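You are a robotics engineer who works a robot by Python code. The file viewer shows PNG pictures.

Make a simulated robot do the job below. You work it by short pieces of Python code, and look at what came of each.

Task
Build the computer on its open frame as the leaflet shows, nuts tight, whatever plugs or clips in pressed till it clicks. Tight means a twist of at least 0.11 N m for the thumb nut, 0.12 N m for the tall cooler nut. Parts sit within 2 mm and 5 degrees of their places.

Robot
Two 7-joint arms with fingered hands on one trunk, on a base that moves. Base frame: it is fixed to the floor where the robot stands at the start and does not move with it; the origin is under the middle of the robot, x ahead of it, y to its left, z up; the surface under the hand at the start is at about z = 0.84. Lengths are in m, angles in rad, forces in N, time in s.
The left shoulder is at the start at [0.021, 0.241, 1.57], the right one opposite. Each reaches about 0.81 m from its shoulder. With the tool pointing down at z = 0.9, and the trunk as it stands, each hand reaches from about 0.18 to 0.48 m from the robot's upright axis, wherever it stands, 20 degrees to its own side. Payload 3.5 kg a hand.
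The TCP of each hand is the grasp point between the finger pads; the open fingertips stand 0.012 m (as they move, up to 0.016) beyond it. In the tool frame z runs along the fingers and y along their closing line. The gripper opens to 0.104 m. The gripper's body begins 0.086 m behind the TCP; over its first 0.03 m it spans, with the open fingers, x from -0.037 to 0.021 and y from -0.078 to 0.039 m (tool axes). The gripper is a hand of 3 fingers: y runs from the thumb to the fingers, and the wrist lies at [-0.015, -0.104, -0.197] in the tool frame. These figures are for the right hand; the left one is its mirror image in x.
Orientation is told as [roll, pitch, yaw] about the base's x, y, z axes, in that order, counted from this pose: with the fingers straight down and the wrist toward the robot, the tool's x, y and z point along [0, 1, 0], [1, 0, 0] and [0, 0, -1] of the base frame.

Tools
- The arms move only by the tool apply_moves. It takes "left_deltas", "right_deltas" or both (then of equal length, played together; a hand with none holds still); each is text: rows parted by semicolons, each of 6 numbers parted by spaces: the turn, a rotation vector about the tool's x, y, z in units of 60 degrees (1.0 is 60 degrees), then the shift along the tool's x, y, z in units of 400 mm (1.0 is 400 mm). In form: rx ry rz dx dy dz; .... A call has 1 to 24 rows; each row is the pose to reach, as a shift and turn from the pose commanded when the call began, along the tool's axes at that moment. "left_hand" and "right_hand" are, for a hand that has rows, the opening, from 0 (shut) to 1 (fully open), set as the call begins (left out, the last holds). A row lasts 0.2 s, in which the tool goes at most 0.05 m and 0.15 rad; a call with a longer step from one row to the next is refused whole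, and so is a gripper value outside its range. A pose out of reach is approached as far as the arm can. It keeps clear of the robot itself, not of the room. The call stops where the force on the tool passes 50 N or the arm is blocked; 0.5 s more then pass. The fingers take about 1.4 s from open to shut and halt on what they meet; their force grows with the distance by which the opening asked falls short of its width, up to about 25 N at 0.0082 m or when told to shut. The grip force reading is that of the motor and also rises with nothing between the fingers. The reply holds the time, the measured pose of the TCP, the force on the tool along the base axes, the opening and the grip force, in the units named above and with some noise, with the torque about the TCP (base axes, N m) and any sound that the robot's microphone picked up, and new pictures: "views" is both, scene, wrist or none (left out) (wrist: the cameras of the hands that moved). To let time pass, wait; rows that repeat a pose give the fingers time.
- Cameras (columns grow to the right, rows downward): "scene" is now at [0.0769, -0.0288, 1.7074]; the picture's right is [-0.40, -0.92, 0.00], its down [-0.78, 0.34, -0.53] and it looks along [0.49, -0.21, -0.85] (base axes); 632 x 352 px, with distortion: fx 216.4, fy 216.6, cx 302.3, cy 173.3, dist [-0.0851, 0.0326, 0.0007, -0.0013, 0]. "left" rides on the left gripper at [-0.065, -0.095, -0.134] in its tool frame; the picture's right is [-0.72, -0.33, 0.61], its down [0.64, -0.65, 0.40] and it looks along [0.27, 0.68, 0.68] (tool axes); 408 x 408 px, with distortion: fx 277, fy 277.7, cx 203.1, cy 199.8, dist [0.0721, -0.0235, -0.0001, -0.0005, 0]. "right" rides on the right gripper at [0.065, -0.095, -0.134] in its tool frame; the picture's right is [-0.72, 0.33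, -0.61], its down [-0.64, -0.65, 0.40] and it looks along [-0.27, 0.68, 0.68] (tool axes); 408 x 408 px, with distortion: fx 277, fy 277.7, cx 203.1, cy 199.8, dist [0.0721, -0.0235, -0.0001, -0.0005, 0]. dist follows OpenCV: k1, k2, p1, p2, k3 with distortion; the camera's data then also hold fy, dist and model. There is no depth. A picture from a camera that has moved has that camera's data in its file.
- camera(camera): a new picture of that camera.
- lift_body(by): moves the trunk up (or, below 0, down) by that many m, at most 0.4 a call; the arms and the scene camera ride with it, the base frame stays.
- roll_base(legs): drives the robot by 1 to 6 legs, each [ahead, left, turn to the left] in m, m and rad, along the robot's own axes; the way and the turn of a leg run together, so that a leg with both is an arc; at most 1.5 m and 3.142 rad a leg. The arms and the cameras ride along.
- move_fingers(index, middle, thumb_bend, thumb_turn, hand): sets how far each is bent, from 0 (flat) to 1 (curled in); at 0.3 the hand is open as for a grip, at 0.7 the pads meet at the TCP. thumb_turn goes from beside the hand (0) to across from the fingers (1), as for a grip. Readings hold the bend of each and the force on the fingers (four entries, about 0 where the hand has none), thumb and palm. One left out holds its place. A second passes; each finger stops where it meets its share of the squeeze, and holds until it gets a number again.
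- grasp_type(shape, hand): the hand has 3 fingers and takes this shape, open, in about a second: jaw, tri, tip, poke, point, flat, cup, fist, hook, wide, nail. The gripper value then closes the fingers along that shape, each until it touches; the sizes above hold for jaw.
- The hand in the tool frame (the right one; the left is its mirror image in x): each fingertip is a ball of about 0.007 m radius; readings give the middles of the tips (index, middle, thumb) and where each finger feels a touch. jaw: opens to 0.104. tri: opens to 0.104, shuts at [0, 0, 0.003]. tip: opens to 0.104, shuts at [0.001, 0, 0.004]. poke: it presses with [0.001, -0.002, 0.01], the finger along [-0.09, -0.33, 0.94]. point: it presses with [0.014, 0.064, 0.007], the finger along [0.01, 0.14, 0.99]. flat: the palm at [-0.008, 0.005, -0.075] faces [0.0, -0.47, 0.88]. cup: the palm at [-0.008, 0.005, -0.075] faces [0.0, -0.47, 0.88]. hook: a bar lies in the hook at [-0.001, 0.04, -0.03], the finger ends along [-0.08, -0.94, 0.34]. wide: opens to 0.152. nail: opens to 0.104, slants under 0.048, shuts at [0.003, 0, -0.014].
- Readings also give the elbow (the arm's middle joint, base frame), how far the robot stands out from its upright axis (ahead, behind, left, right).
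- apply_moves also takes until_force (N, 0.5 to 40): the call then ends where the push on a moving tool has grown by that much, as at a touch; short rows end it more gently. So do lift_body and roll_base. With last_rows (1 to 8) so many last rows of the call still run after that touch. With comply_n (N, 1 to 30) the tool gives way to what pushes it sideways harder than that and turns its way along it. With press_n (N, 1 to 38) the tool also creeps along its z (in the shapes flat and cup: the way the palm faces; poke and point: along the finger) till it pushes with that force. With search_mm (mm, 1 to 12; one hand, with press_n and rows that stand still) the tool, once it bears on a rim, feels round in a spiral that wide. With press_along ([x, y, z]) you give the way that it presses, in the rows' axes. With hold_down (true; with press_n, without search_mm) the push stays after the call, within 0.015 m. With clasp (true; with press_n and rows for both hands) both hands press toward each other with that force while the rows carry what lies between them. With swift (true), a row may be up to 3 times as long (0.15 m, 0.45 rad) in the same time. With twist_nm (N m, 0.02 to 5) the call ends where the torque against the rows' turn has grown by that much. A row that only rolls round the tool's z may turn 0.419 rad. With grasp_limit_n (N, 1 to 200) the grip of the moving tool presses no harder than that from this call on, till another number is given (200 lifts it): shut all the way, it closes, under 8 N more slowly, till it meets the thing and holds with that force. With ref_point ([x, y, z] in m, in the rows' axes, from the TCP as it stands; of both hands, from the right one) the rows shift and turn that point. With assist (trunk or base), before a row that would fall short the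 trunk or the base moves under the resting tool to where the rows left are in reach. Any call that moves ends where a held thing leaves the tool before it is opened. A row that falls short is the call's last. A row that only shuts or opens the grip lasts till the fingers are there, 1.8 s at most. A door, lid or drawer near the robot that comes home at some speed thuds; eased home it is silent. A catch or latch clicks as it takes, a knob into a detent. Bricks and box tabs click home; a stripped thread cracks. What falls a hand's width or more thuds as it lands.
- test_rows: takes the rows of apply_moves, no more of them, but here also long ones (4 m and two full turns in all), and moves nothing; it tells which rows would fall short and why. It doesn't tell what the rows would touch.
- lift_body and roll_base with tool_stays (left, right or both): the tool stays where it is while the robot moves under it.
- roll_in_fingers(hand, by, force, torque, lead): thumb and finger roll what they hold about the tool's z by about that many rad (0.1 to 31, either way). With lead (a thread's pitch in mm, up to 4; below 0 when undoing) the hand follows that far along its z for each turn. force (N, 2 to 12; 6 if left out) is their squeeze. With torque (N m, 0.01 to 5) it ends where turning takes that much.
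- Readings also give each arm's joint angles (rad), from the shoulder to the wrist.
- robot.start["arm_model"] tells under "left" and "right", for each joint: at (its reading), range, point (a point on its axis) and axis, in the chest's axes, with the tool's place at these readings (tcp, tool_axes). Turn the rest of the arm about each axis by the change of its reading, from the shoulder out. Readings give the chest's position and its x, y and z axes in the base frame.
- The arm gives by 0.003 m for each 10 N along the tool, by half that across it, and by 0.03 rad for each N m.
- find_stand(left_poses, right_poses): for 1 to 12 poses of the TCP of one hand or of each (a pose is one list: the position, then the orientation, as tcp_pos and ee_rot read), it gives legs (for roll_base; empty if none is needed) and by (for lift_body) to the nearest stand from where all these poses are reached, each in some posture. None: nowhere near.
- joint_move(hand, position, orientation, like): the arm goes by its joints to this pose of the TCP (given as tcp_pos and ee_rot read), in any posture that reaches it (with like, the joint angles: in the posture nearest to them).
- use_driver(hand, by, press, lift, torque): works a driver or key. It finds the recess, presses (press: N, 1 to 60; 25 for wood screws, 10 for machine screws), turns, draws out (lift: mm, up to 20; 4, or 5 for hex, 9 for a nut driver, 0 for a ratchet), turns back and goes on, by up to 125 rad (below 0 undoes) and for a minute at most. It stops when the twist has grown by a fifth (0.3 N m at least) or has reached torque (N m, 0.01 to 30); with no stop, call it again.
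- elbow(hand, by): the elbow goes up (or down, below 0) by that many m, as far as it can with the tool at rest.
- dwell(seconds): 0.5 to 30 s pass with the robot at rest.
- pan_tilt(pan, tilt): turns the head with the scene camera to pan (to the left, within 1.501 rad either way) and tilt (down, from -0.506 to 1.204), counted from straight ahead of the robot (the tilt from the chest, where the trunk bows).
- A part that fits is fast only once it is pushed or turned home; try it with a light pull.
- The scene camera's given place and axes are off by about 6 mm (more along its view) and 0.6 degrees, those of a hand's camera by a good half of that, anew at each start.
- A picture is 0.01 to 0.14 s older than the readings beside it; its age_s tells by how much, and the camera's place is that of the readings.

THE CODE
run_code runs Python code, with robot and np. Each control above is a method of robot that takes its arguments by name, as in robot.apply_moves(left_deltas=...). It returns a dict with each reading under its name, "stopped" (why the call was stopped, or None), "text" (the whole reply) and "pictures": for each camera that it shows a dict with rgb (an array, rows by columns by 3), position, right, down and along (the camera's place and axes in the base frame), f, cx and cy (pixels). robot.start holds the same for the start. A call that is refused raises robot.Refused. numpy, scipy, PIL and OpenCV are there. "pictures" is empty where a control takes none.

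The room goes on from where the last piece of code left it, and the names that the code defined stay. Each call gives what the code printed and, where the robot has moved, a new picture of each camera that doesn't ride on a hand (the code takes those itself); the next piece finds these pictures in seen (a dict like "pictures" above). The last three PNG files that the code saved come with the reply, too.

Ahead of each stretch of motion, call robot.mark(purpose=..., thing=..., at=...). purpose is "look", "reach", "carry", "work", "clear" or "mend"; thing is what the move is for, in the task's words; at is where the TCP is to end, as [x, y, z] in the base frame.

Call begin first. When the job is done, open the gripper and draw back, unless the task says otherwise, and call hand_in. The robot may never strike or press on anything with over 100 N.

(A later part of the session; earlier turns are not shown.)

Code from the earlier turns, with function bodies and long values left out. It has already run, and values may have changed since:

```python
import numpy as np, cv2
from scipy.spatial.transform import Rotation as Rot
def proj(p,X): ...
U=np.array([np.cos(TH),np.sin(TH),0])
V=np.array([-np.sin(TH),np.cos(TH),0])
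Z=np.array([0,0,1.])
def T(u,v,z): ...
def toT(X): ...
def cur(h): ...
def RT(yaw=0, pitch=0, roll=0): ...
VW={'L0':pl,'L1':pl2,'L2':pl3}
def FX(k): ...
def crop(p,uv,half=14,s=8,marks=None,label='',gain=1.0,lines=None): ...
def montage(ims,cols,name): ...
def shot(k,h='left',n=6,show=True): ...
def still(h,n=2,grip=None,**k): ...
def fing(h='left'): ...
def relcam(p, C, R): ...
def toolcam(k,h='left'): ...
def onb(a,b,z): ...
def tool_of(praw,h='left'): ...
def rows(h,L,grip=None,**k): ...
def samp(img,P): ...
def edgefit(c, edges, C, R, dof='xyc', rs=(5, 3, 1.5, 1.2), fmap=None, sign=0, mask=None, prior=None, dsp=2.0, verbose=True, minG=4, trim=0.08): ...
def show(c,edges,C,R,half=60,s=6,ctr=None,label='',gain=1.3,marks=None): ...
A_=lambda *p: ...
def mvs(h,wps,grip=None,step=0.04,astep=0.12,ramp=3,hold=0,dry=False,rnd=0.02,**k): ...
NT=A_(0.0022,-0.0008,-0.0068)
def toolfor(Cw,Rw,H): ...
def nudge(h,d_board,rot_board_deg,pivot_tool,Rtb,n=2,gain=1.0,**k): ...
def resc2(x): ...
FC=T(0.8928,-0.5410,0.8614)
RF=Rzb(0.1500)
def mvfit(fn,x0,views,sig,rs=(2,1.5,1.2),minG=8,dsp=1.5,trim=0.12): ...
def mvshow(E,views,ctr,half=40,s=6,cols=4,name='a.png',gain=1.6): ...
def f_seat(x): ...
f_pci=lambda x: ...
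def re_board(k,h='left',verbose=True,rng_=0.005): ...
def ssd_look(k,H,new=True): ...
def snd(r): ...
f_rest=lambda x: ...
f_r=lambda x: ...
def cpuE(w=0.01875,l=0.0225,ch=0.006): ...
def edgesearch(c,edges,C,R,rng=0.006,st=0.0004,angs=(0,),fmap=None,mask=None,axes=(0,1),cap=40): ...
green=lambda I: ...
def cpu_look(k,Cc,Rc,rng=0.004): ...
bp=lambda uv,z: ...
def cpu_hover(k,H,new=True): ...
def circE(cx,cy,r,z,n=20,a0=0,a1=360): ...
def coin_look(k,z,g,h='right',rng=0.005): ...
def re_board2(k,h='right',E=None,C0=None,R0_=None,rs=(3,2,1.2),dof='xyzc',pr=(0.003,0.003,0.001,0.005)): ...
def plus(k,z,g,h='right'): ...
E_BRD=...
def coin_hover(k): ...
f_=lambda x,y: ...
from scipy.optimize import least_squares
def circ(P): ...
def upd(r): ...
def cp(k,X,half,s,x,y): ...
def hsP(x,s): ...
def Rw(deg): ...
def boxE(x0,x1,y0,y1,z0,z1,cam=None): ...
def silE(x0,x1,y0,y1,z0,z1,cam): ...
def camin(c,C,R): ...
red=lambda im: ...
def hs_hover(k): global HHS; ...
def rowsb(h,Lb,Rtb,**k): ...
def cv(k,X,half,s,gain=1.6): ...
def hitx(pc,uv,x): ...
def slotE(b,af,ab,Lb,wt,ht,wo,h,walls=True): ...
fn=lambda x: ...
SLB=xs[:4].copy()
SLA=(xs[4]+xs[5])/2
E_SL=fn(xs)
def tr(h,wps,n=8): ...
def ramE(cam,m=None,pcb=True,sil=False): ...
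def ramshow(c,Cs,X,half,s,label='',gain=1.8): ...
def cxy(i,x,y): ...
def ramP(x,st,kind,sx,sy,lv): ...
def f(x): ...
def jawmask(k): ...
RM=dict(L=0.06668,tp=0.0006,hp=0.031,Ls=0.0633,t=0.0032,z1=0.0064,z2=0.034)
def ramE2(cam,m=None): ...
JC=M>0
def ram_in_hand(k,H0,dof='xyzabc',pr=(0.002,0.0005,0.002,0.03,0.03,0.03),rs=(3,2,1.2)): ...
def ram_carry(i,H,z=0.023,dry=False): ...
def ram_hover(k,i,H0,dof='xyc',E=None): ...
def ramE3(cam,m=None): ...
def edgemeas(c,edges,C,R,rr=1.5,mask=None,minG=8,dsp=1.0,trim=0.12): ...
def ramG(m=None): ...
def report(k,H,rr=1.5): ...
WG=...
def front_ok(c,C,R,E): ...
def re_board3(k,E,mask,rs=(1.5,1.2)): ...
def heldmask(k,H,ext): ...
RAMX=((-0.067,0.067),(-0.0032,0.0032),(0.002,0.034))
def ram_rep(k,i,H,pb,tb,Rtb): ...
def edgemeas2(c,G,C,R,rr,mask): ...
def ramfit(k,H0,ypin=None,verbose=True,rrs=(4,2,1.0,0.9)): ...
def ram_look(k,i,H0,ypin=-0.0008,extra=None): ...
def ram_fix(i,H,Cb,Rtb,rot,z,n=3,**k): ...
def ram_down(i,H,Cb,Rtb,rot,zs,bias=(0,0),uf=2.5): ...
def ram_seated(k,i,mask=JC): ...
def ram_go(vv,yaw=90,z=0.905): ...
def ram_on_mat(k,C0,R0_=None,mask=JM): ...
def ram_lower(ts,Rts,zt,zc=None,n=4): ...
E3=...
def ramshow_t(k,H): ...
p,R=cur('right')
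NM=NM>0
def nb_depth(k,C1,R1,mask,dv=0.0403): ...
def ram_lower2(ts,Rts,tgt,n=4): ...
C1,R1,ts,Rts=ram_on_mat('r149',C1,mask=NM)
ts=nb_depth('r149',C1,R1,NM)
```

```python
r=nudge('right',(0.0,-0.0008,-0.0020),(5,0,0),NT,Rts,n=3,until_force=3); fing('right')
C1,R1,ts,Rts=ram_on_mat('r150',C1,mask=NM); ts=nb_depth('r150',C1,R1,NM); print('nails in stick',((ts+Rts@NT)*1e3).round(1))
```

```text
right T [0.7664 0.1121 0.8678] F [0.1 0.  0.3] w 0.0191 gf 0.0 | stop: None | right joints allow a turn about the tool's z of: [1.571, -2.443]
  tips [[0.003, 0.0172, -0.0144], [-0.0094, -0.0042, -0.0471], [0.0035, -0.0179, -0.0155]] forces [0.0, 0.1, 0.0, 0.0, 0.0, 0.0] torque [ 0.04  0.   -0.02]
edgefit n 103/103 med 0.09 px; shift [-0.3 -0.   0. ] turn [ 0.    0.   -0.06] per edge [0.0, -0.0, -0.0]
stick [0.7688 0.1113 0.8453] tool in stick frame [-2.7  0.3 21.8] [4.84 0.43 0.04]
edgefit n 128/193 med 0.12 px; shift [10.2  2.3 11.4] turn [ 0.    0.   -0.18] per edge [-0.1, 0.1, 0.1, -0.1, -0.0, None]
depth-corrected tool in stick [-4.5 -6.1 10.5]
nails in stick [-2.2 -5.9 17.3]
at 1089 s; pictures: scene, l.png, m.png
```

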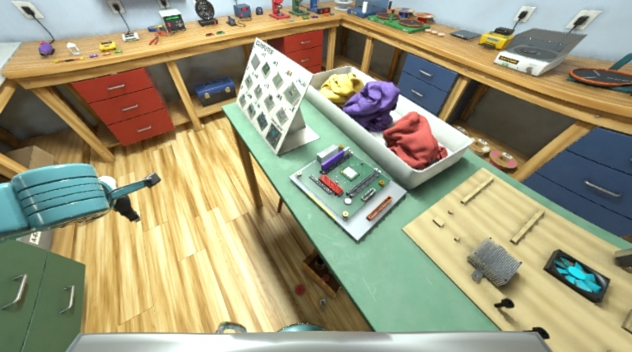

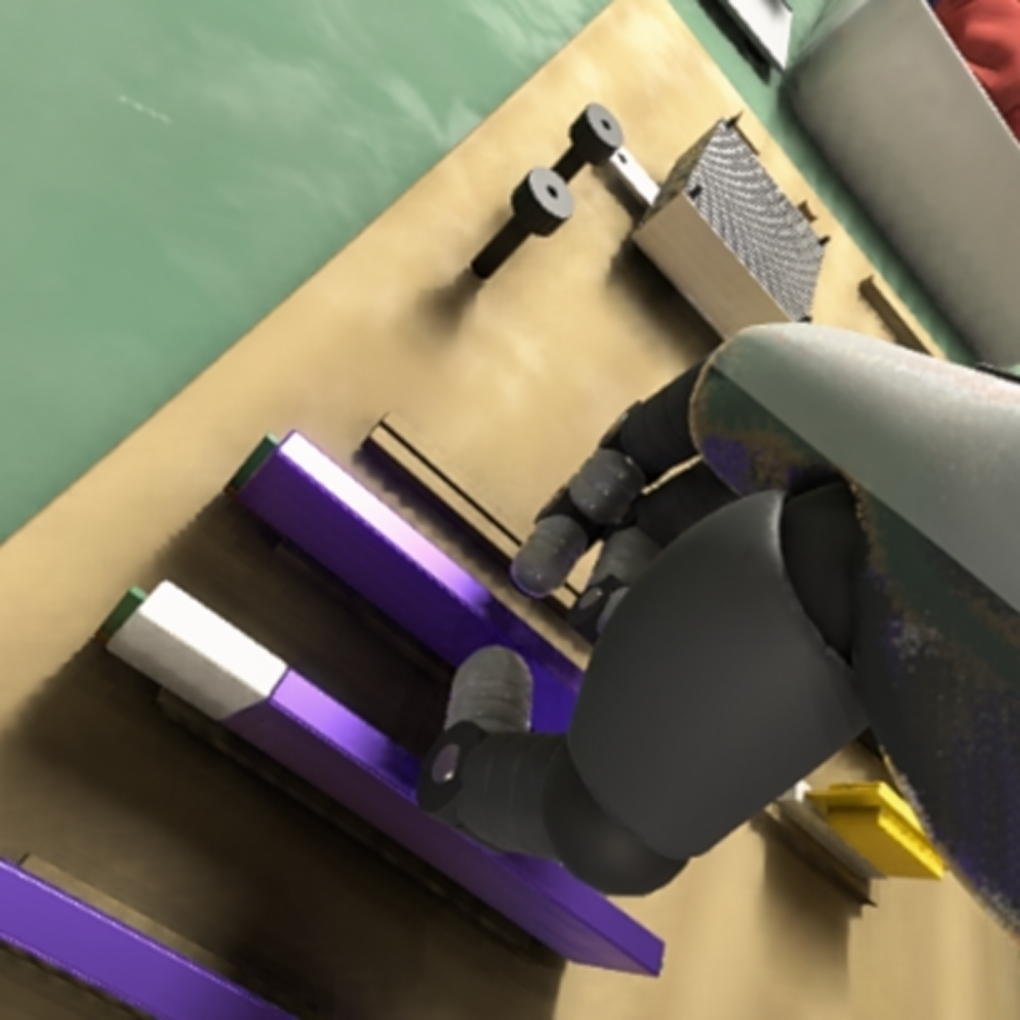

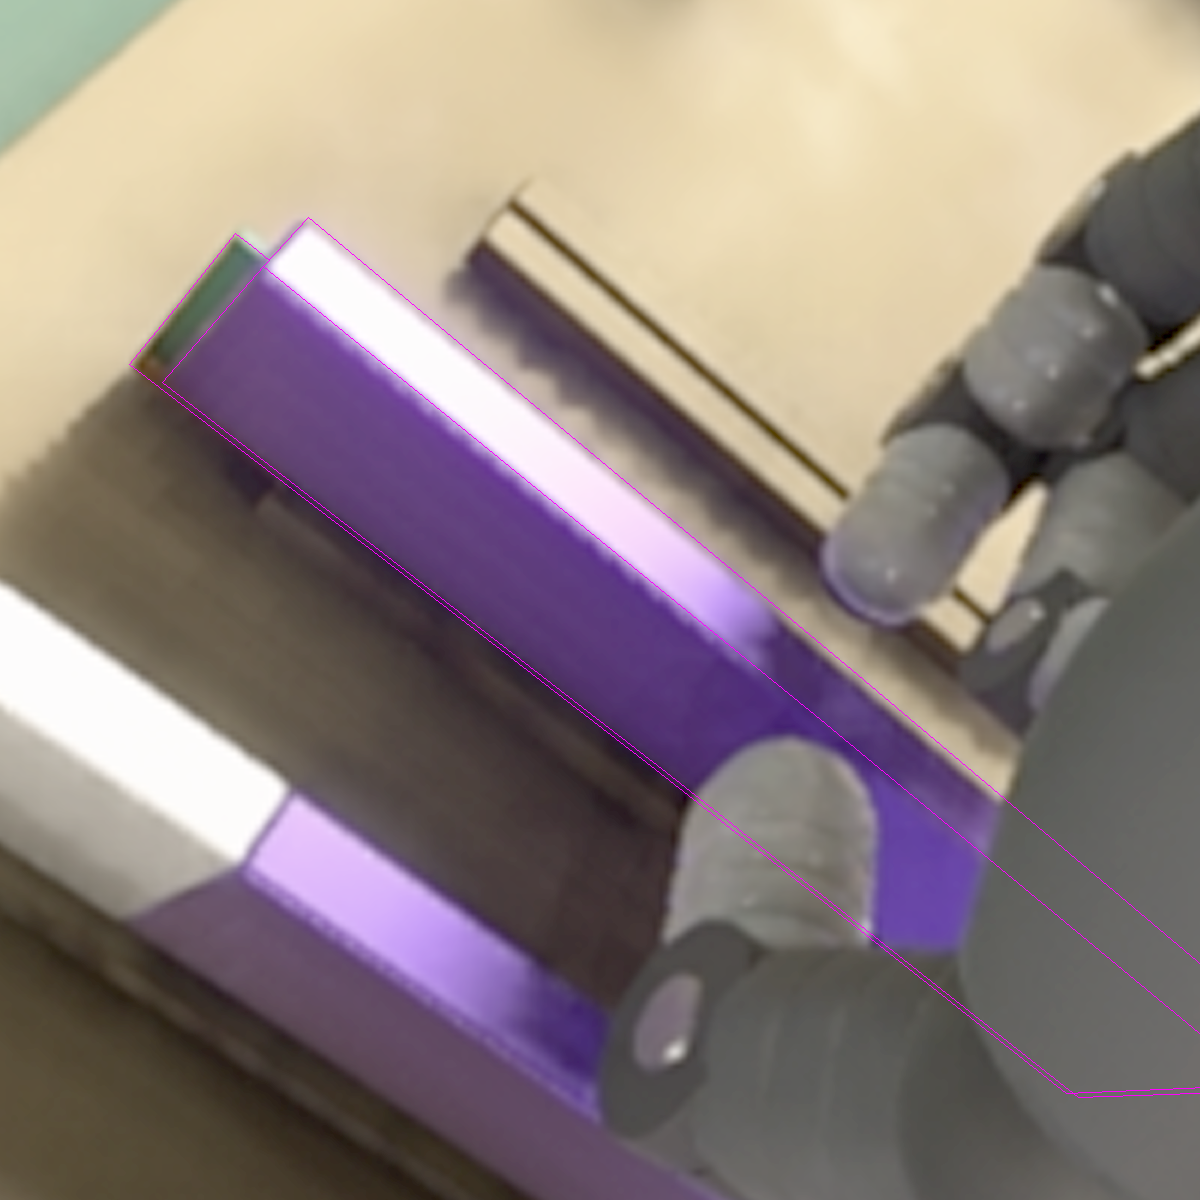

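```python
r=rowsb('right',[(0,0,-0.8),(0,0,-1.6)],Rts,until_force=2.5)
r=still('right',n=3,grip=0.0,grasp_limit_n=10); fing('right'); print(r.get('right_touch'))
C1,R1,ts,Rts=ram_on_mat('r151',C1,mask=NM); print('nails in stick',((ts+Rts@NT)*1e3).round(1))
```

```text
right T [0.7669 0.1122 0.8649] F [0.8 0.6 1.1] w 0.019 gf 0.1 | stop: None | right joints allow a turn about the tool's z of: [1.571, -2.443]
right T [0.7673 0.1117 0.8645] F [ 1.1 -1.7  0.3] w 0.0036 gf 10.1 | stop: None | right joints allow a turn about the tool's z of: [1.571, -2.443]
  tips [[0.0038, 0.0067, -0.0136], [-0.0091, -0.0041, -0.0558], [0.0028, -0.0115, -0.0159]] forces [9.8, 0.0, 0.0, 0.1, 7.9, 0.0] torque [0.   0.02 0.04]
[[0.0, 0.0019, -0.0086], None, [0.0025, -0.0049, -0.0152]]
edgefit n 104/104 med 0.11 px; shift [-0.4  0.1  0. ] turn [ 0.    0.   -0.47] per edge [0.0, -0.1, 0.1]
stick [0.7693 0.1125 0.8453] tool in stick frame [-2.4 -0.3 19.2] [4.9  0.31 0.39]
nails in stick [-0.2 -0.1 26. ]
at 1092 s; pictures: scene, l.png, m.png
```

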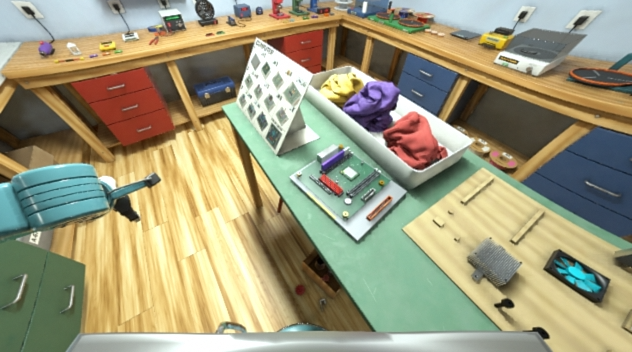

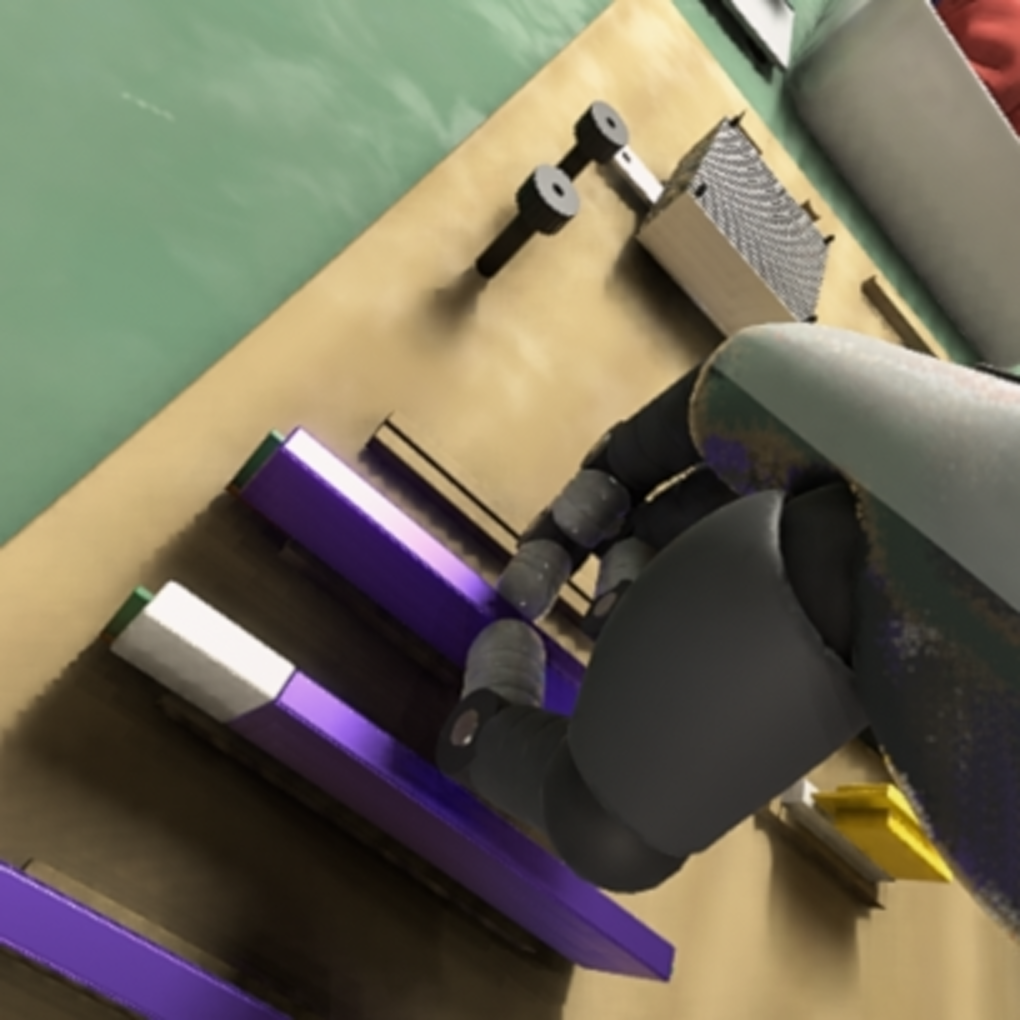

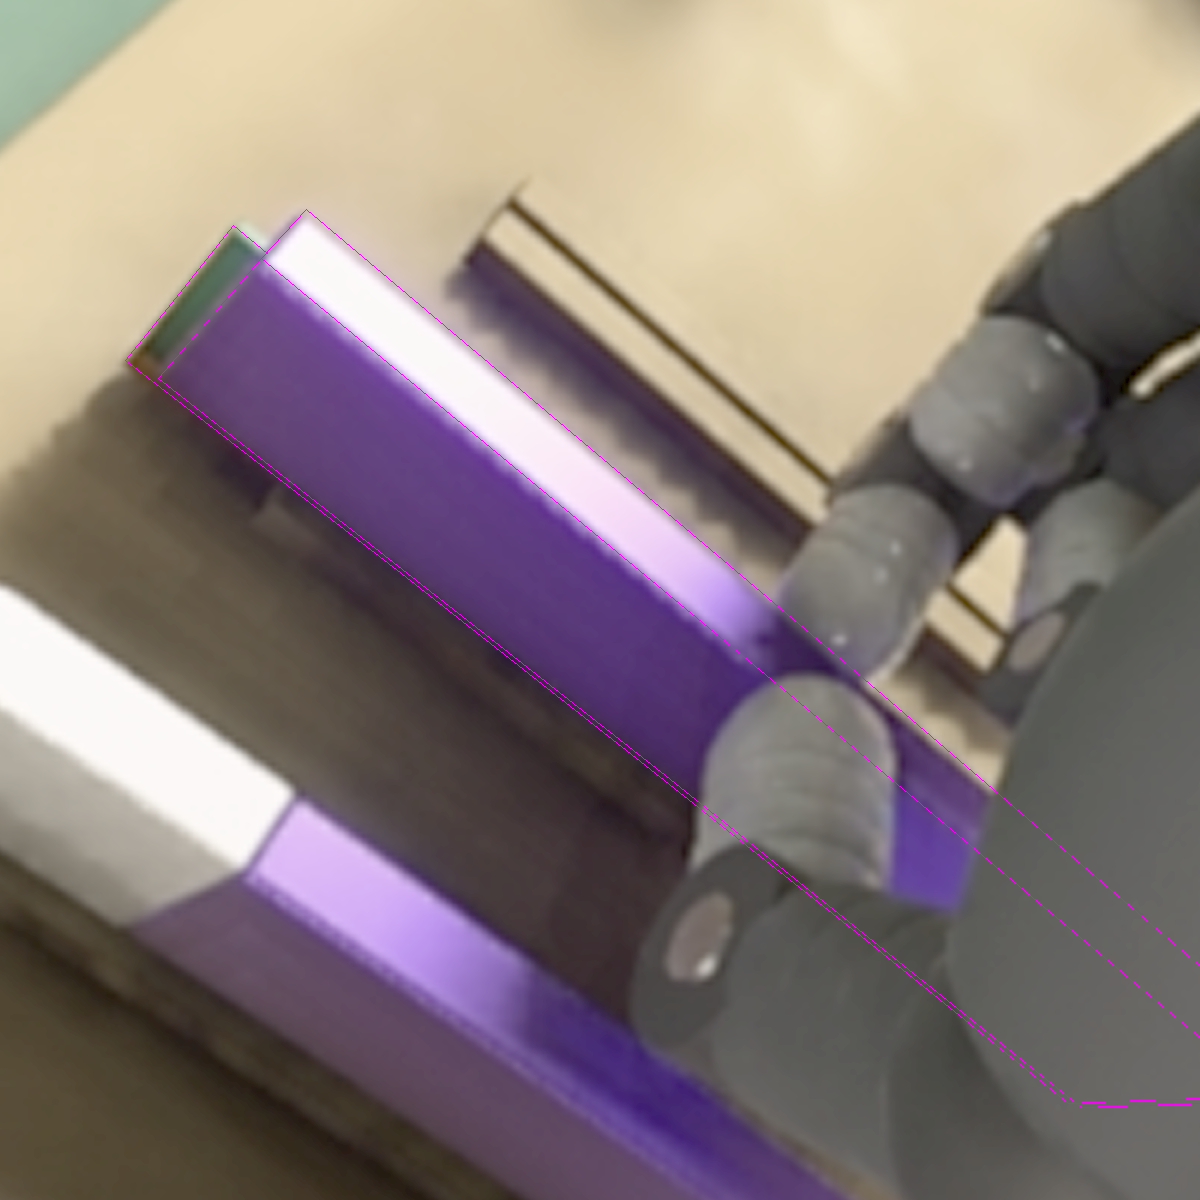

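```python
robot.mark(purpose='carry',thing='RAM stick 2',at=list(onb(SLA,SLB[1],0.030)))
L=[(*(Rts.T@A_(-a,0,0)),*(Rts.T@A_(0,0,z))) for a,z in ((1,0.002),(3,0.0045),(4.9,0.008),(4.9,0.015))]
r=rows('right',L,ref_point=[0.002,-0.001,-0.011]); fing('right'); print(r.get('right_touch'))
shot('r152','right',n=8)
```

```text
right T [0.7677 0.1122 0.8794] F [ 0.1 -0.5 -0.5] w 0.0037 gf 10.1 | stop: None | right joints allow a turn about the tool's z of: [1.745, -2.269]
  tips [[0.0041, 0.0077, -0.0125], [-0.009, -0.0034, -0.0584], [0.0028, -0.0115, -0.0159]] forces [7.7, 0.0, 0.1, 0.0, 7.7, 0.0] torque [ 0.01 -0.01  0.03]
[[0.0009, 0.0018, -0.0103], None, [0.0008, -0.0049, -0.0121]]
at 1094 s; pictures: scene, l.png
```

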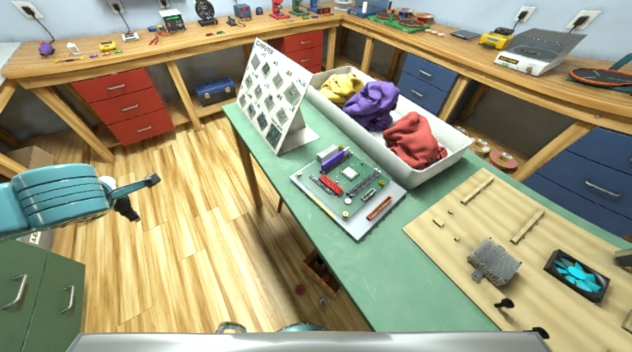

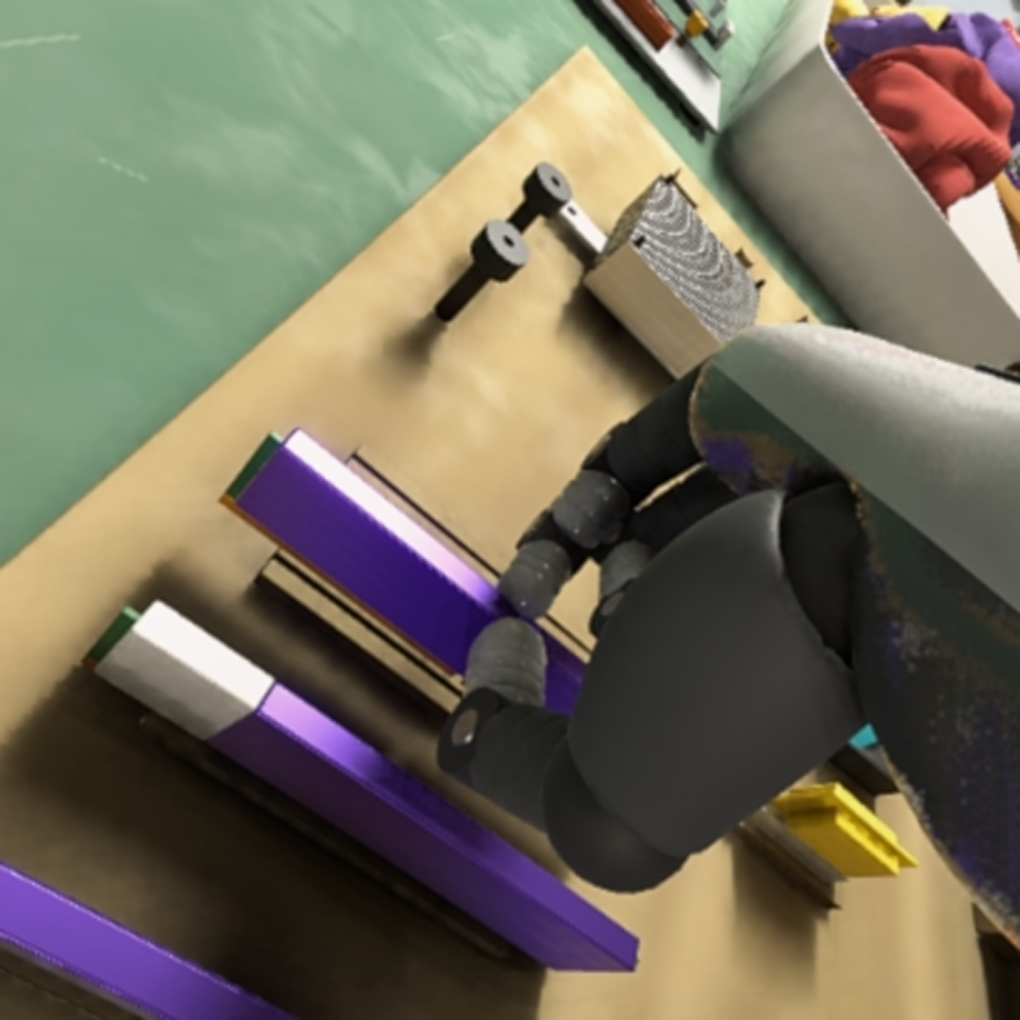

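```python
M=np.zeros((408,408),np.uint8)
cv2.fillPoly(M,[np.round(np.array([(1020,360),(790,312),(715,338),(683,370),(600,425),(575,462),(540,505),(510,545),(490,590),(495,612),(460,645),(455,690),(432,730),(432,775),(480,808),(535,835),(570,882),(630,900),(700,865),(856,740),(1020,950)])/2.5).astype(np.int32)],1); NC=M>0
GR={'mask':NC,'pz':-0.011}
def ramfit(k,H0,ypin=None,verbose=True,rrs=(4,2,1.0,0.9)):
    pc=toolcam(k,'right'); G=[g for g in ramG() if g[0] in WG]; x=np.zeros(6); mask=GR['mask']
    pose=lambda x:(H0[0]+H0[1]@x[:3],H0[1]@Rot.from_rotvec(x[3:]).as_matrix())
    pin=H0[1].T@(A_(0,0,GR['pz'])-H0[0]); pin[1]=0
    yp=(H0[0]+H0[1]@pin)[1] if ypin is None else ypin
    for rr in rrs:
        G1=[g for g in G if rr<1.3 or g[0] not in('bot_b','end_f')]
        ms=edgemeas2(pc,G1,*pose(x),rr,mask)
        def f(x):
            C,R=pose(x); e=[]
            for g,(P,uv,nn,d) in zip(G1,ms):
                if len(P)<4: continue
                r_=((uv-proj(pc,C+P@R.T))*nn).sum(1); w,off=WG[g[0]]
                r_=r_-(np.mean(r_) if off is None else off); e.append(w*r_)
            return np.concatenate(e+[[((C+R@pin)[1]-yp)/0.0001*0.6],x[3:]/0.1*0.3])
        o=least_squares(f,x,loss='soft_l1',f_scale=0.3,x_scale=[.001]*3+[.02]*3); x=o.x
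    H=pose(x)
    if verbose: print('ramfit med %.2f'%np.median(abs(o.fun)),'pos',(H[0]*1e3).round(1),'rot',np.degrees(Rot.from_matrix(np.diag([1,-1,-1])@H[1]).as_rotvec()).round(2),'pinch y %.1f'%((H[0]+H[1]@pin)[1]*1e3))
    return H
Hk=(Rts.T@(-ts),Rts.T); print('at grip (level, kin)',(Hk[0]*1e3).round(1),np.degrees(Rot.from_matrix(np.diag([1,-1,-1])@Hk[1]).as_rotvec()).round(2))
Hg=ramfit('r151',Hk,ypin=-0.0006)
HN=ramfit('r152',(A_(0.0024,-0.0007,0.019),np.diag([1,-1,-1.])),ypin=-0.0006); ramshow_t('r152',HN)
```

```text
at grip (level, kin) [ 2.5  1.3 19.1] [-4.9  -0.31 -0.39]
ramfit med 0.03 pos [ 2.5  1.7 19.8] rot [-4.34 -0.32 -0.2 ] pinch y -0.6
ramfit med 0.06 pos [ 1.7 -1.3 19.4] rot [ 1.33  1.27 -0.46] pinch y -0.6
at 1094 s; pictures: m.png
```

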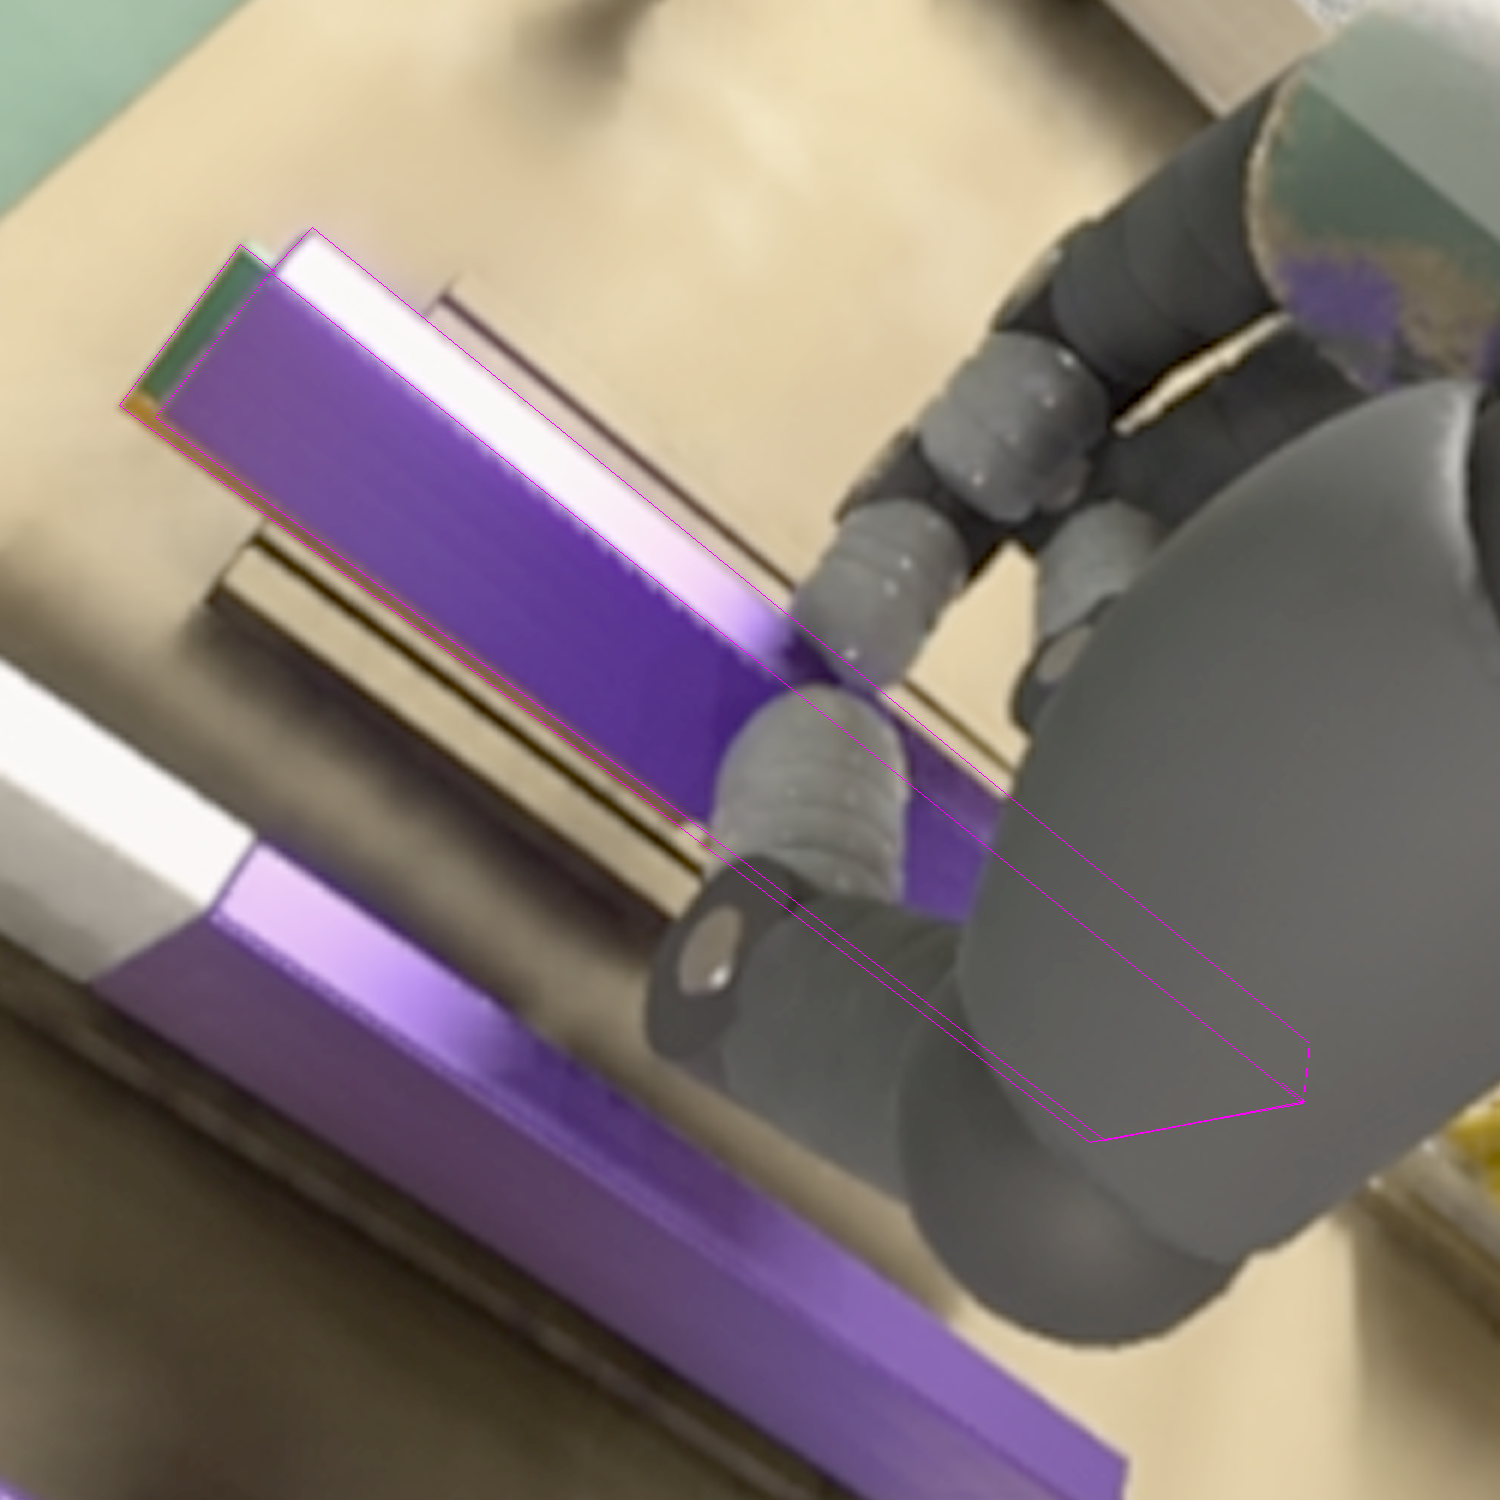

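```python
def ram_carry(i,H,z=0.023,dry=False,first=0.03):
    pw,Rw_=toolfor(onb(SLA+0.0,SLB[i],z),RF,H); p,R=cur('right'); zc=0.918+H[0][2]
    wps=[(p+first*Z,R),(T(toT(p)[0],toT(p)[1]-0.025,zc-0.006),R),(T(0.785,-0.10,zc),RT(92)),(T(0.825,-0.28,zc),RT(95)),(T(0.86,-0.42,zc),RT(97)),(pw+0.03*Z+0.015*V,Rw_),(pw,Rw_)]
    robot.mark(purpose='carry',thing='RAM stick',at=list(pw-(z-0.008)*Z))
    return mvs('right',wps,step=0.044,dry=dry)
def seatedmask(k,i,pb):
    P=np.array([[SLA+x,SLB[i]+y,z] for x in RAMX[0] for y in RAMX[1] for z in (0.007,0.036)]); uv=proj(pb,P)
    M=np.zeros((408,408),np.uint8); cv2.fillConvexPoly(M,cv2.convexHull(np.round(uv).astype(np.int32)),1); return cv2.dilate(M,np.ones((5,5),np.uint8))>0
FILLED=[0]
def ram_look(k,i,H0,ypin=-0.0006):
    shot(k,'right',n=8,show=True); H=ramfit(k,H0,ypin=ypin)
    m=GR['mask']|heldmask(k,H,RAMX); pb0=relcam(FX(k),FC,RF)
    for j in FILLED:
        if abs(SLB[j]-SLB[i])<0.05: m=m|seatedmask(k,j,pb0)
    pb,tb,Rtb=re_board3(k,E_BRD+E_SL,m)
    Cb,Rb,rot=ram_rep(k,i,H,pb,tb,Rtb); return H,Cb,Rb,Rtb,rot
r=ram_carry(1,HN,first=0.02); fing('right')
H,Cb,Rb,Rtb,rot=ram_look('r153',1,HN)
```

```text
right T [ 0.8687 -0.594   0.9037] F [-0.5 -0.2 -0.2] w 0.0029 gf 10.2 | stop: None | right joints allow a turn about the tool's z of: [1.92, -0.524]
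   err mm [ 1.1 -0.7 -0.1] deg 0.38
  tips [[0.0063, 0.0063, -0.0137], [-0.009, -0.0034, -0.0584], [0.0042, -0.0112, -0.0152]] forces [7.6, 0.0, 0.1, 0.0, 7.6, 0.0] torque [-0.01 -0.05  0.01]
ramfit med 0.16 pos [ 5.  -0.8 28.7] rot [ 1.12 -1.28 -7.28] pinch y -0.6
board: shift [ 2.  -0.6  1.4] turn [-0.01 -0.01 -0.09] n 14/26 rms 0.20
edgefit n 257/1204 med 0.10 px; shift [-0.1 -0.  -0. ] turn [0.   0.   0.13] 
stick-slot [ 3.1 -0.5 14.2] rot [-0.1  -2.31 -6.95] front [ 2.6 -8.5 16.9] back [ 3.7  7.6 11.5]
at 1098 s; pictures: scene, l.png, m.png
```

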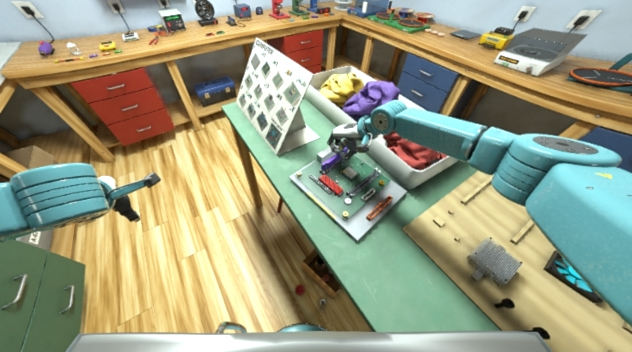

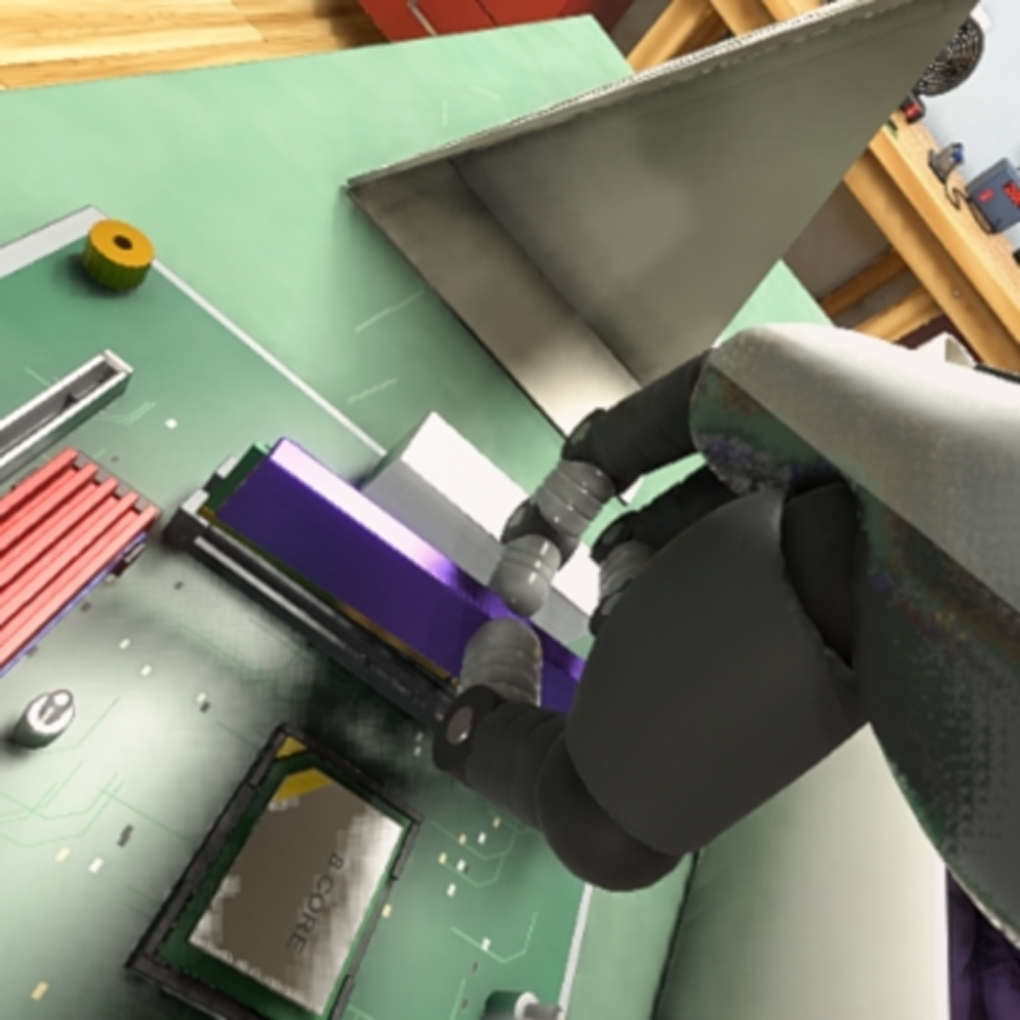

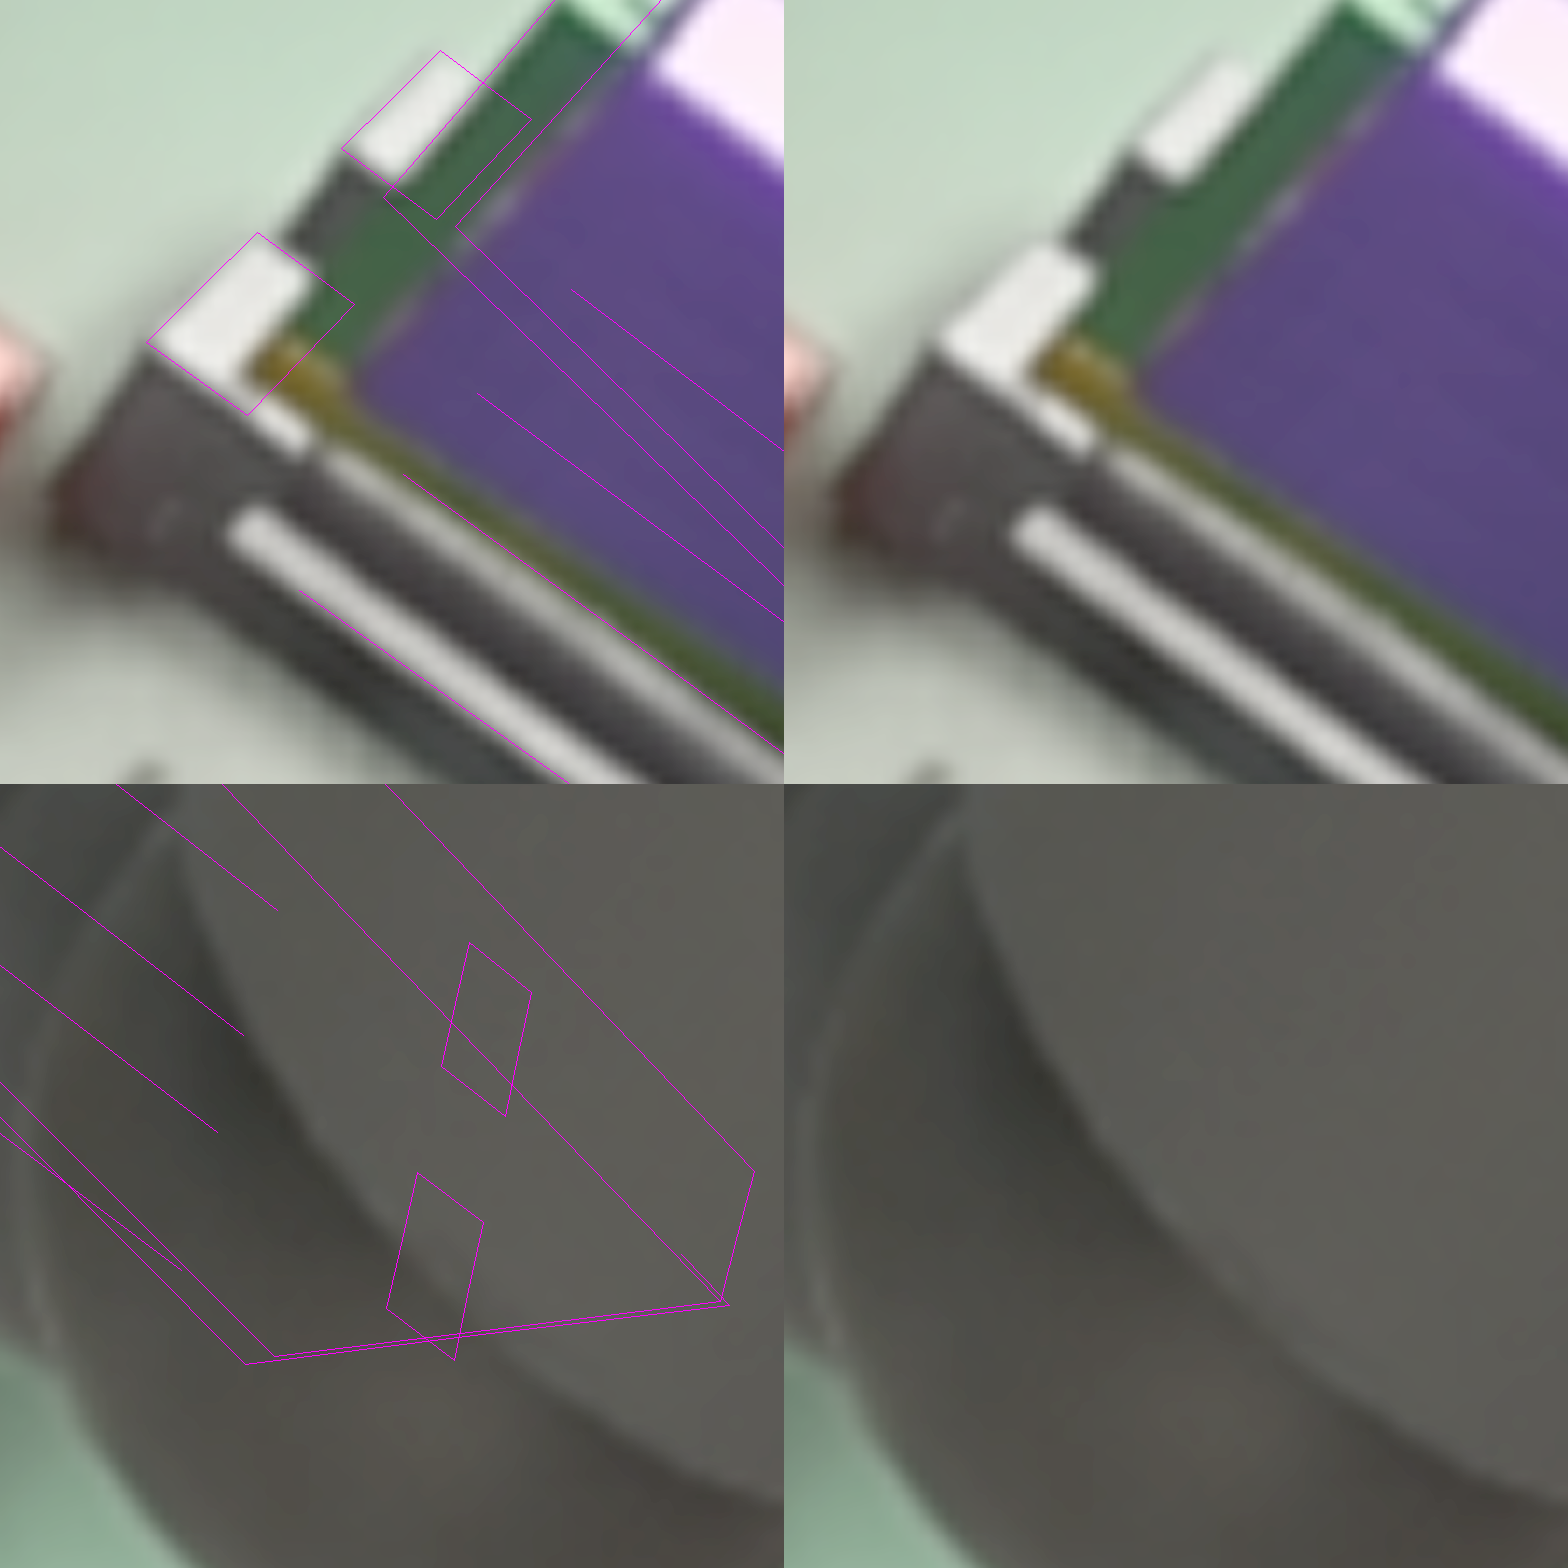

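```python
def raminit(k,H0):
    pc=toolcam(k,'right'); im=pc['rgb'].astype(np.float32); Gd={g[0]:g[1:] for g in ramG()}
    pur=cv2.GaussianBlur(np.clip(im[...,2]-im[...,1],0,35)/35,(0,0),0.7)[...,None]; L=cv2.GaussianBlur(im.mean(2),(0,0),0.7)[...,None]/120
    grn=cv2.GaussianBlur(((im[...,1]>im[...,0]+10)&(im[...,1]<135)).astype(np.float32),(0,0),0.7)[...,None]
    pin=H0[1].T@(A_(0.002,0,GR['pz'])-H0[0]); pin[1]=0; P0=H0[0]+H0[1]@pin
    t=np.linspace(0.1,0.9,12)[:,None]; Pp={n:Gd[n][0]+(Gd[n][1]-Gd[n][0])*t for n in('pcb_end','bot_f','top_near_f')}
    def score(x):
        R=H0[1]@Rot.from_rotvec(np.radians(x[2:])).as_matrix(); C=P0-R@pin+H0[1]@A_(x[0],0,x[1])*1e-3; s=0
        for n,F,dv in (('pcb_end',grn,A_(-0.001,0,0)),('bot_f',pur,A_(0,0,0.0018)),('top_near_f',L,A_(0,-0.0009,0))):
            a=proj(pc,C+(Pp[n]+dv)@R.T); b=2*proj(pc,C+Pp[n]@R.T)-a; s+=np.mean(np.clip(samp(F,a)-samp(F,b),-1,0.8))
        return s,(C,R)
    from scipy.optimize import differential_evolution
    o=differential_evolution(lambda x:-score(x)[0]+0.002*np.sum(x**2),[(-4,4),(-2,2),(-4,4),(-5,5),(-4,4)],seed=1,maxiter=40,popsize=10,tol=1e-4,polish=False)
    print('init',o.x.round(1),round(-o.fun,2)); return score(o.x)[1]
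def ram_look(k,i,H0,ypin=-0.0006,new=True,init=False):
    if new: shot(k,'right',n=8,show=False)
    H=ramfit(k,raminit(k,H0) if init else H0,ypin=ypin,rrs=(2,1.0,0.9))
    m=GR['mask']|heldmask(k,H,RAMX); pb0=relcam(FX(k),FC,RF)
    for j in FILLED:
        if abs(SLB[j]-SLB[i])<0.05: m=m|seatedmask(k,j,pb0)
    pb,tb,Rtb=re_board3(k,E_BRD+E_SL,m)
    Cb,Rb,rot=ram_rep(k,i,H,pb,tb,Rtb); return H,Cb,Rb,Rtb,rot
def ram_rep(k,i,H,pb,tb,Rtb):
    Cb=tb+Rtb@H[0]; Rb=Rtb@H[1]; rot=np.degrees(Rot.from_matrix(Rb).as_rotvec())
    e=lambda s:((Cb+Rb@A_(s*RM['L'],0,0)-A_(SLA+s*RM['L'],SLB[i],0))*1e3).round(1)
    print('stick-slot',((Cb-A_(SLA,SLB[i],0))*1e3).round(1),'rot',rot.round(2),'front',e(1),'back',e(-1))
    pc=toolcam(k,'right'); Eb=[(Cb+Rb@A,Cb+Rb@B) for A,B in ramE(camin(pc,*H))]; X=(0.033,SLB[i],0.024)
    montage([show(pb,Eb+E_SL,np.zeros(3),np.eye(3),30,10,ctr=X,gain=1.6),crop(pb,proj(pb,A_(*X)),30,10,gain=1.6),show(pb,Eb,np.zeros(3),np.eye(3),120,2.5,ctr=(SLA+0.01,SLB[i],0.03),gain=1.6)],3,'m.png'); return Cb,Rb,rot
H,Cb,Rb,Rtb,rot=ram_look('r153',1,HN,new=False,init=True); 
JC_=JC; JC=NC; report('r153',H,0.9); JC=JC_
```

```text
init [ 1.7 -1.4  0.9  0.8  2.3] 2.38
ramfit med 0.07 pos [ 3.9 -2.4 19.9] rot [ 2.62 -1.48  4.97] pinch y -0.6
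board: shift [ 2.  -0.6  1.4] turn [-0.01 -0.01 -0.09] n 14/26 rms 0.20
edgefit n 227/1204 med 0.09 px; shift [-0.1 -0.1 -0. ] turn [0.   0.   0.15] 
stick-slot [ 2.   1.4 23. ] rot [ 1.3  -2.36  5.29] front [ 1.6  7.5 25.8] back [ 2.3 -4.7 20.2]
  pcb_end    n  28 off 0.00 slope -0.02 sd 0.06
  bot_f      n 102 off 0.04 slope 0.12 sd 0.15
  top_near_f n  87 off 0.00 slope -0.24 sd 0.04
  top_far_f  n  84 off 0.58 slope -0.01 sd 0.15
  end_f      n  30 off 0.37 slope 0.08 sd 0.25
  gold_f     n  24 off 0.48 slope -0.53 sd 0.04
at 1098 s; pictures: m.png
```

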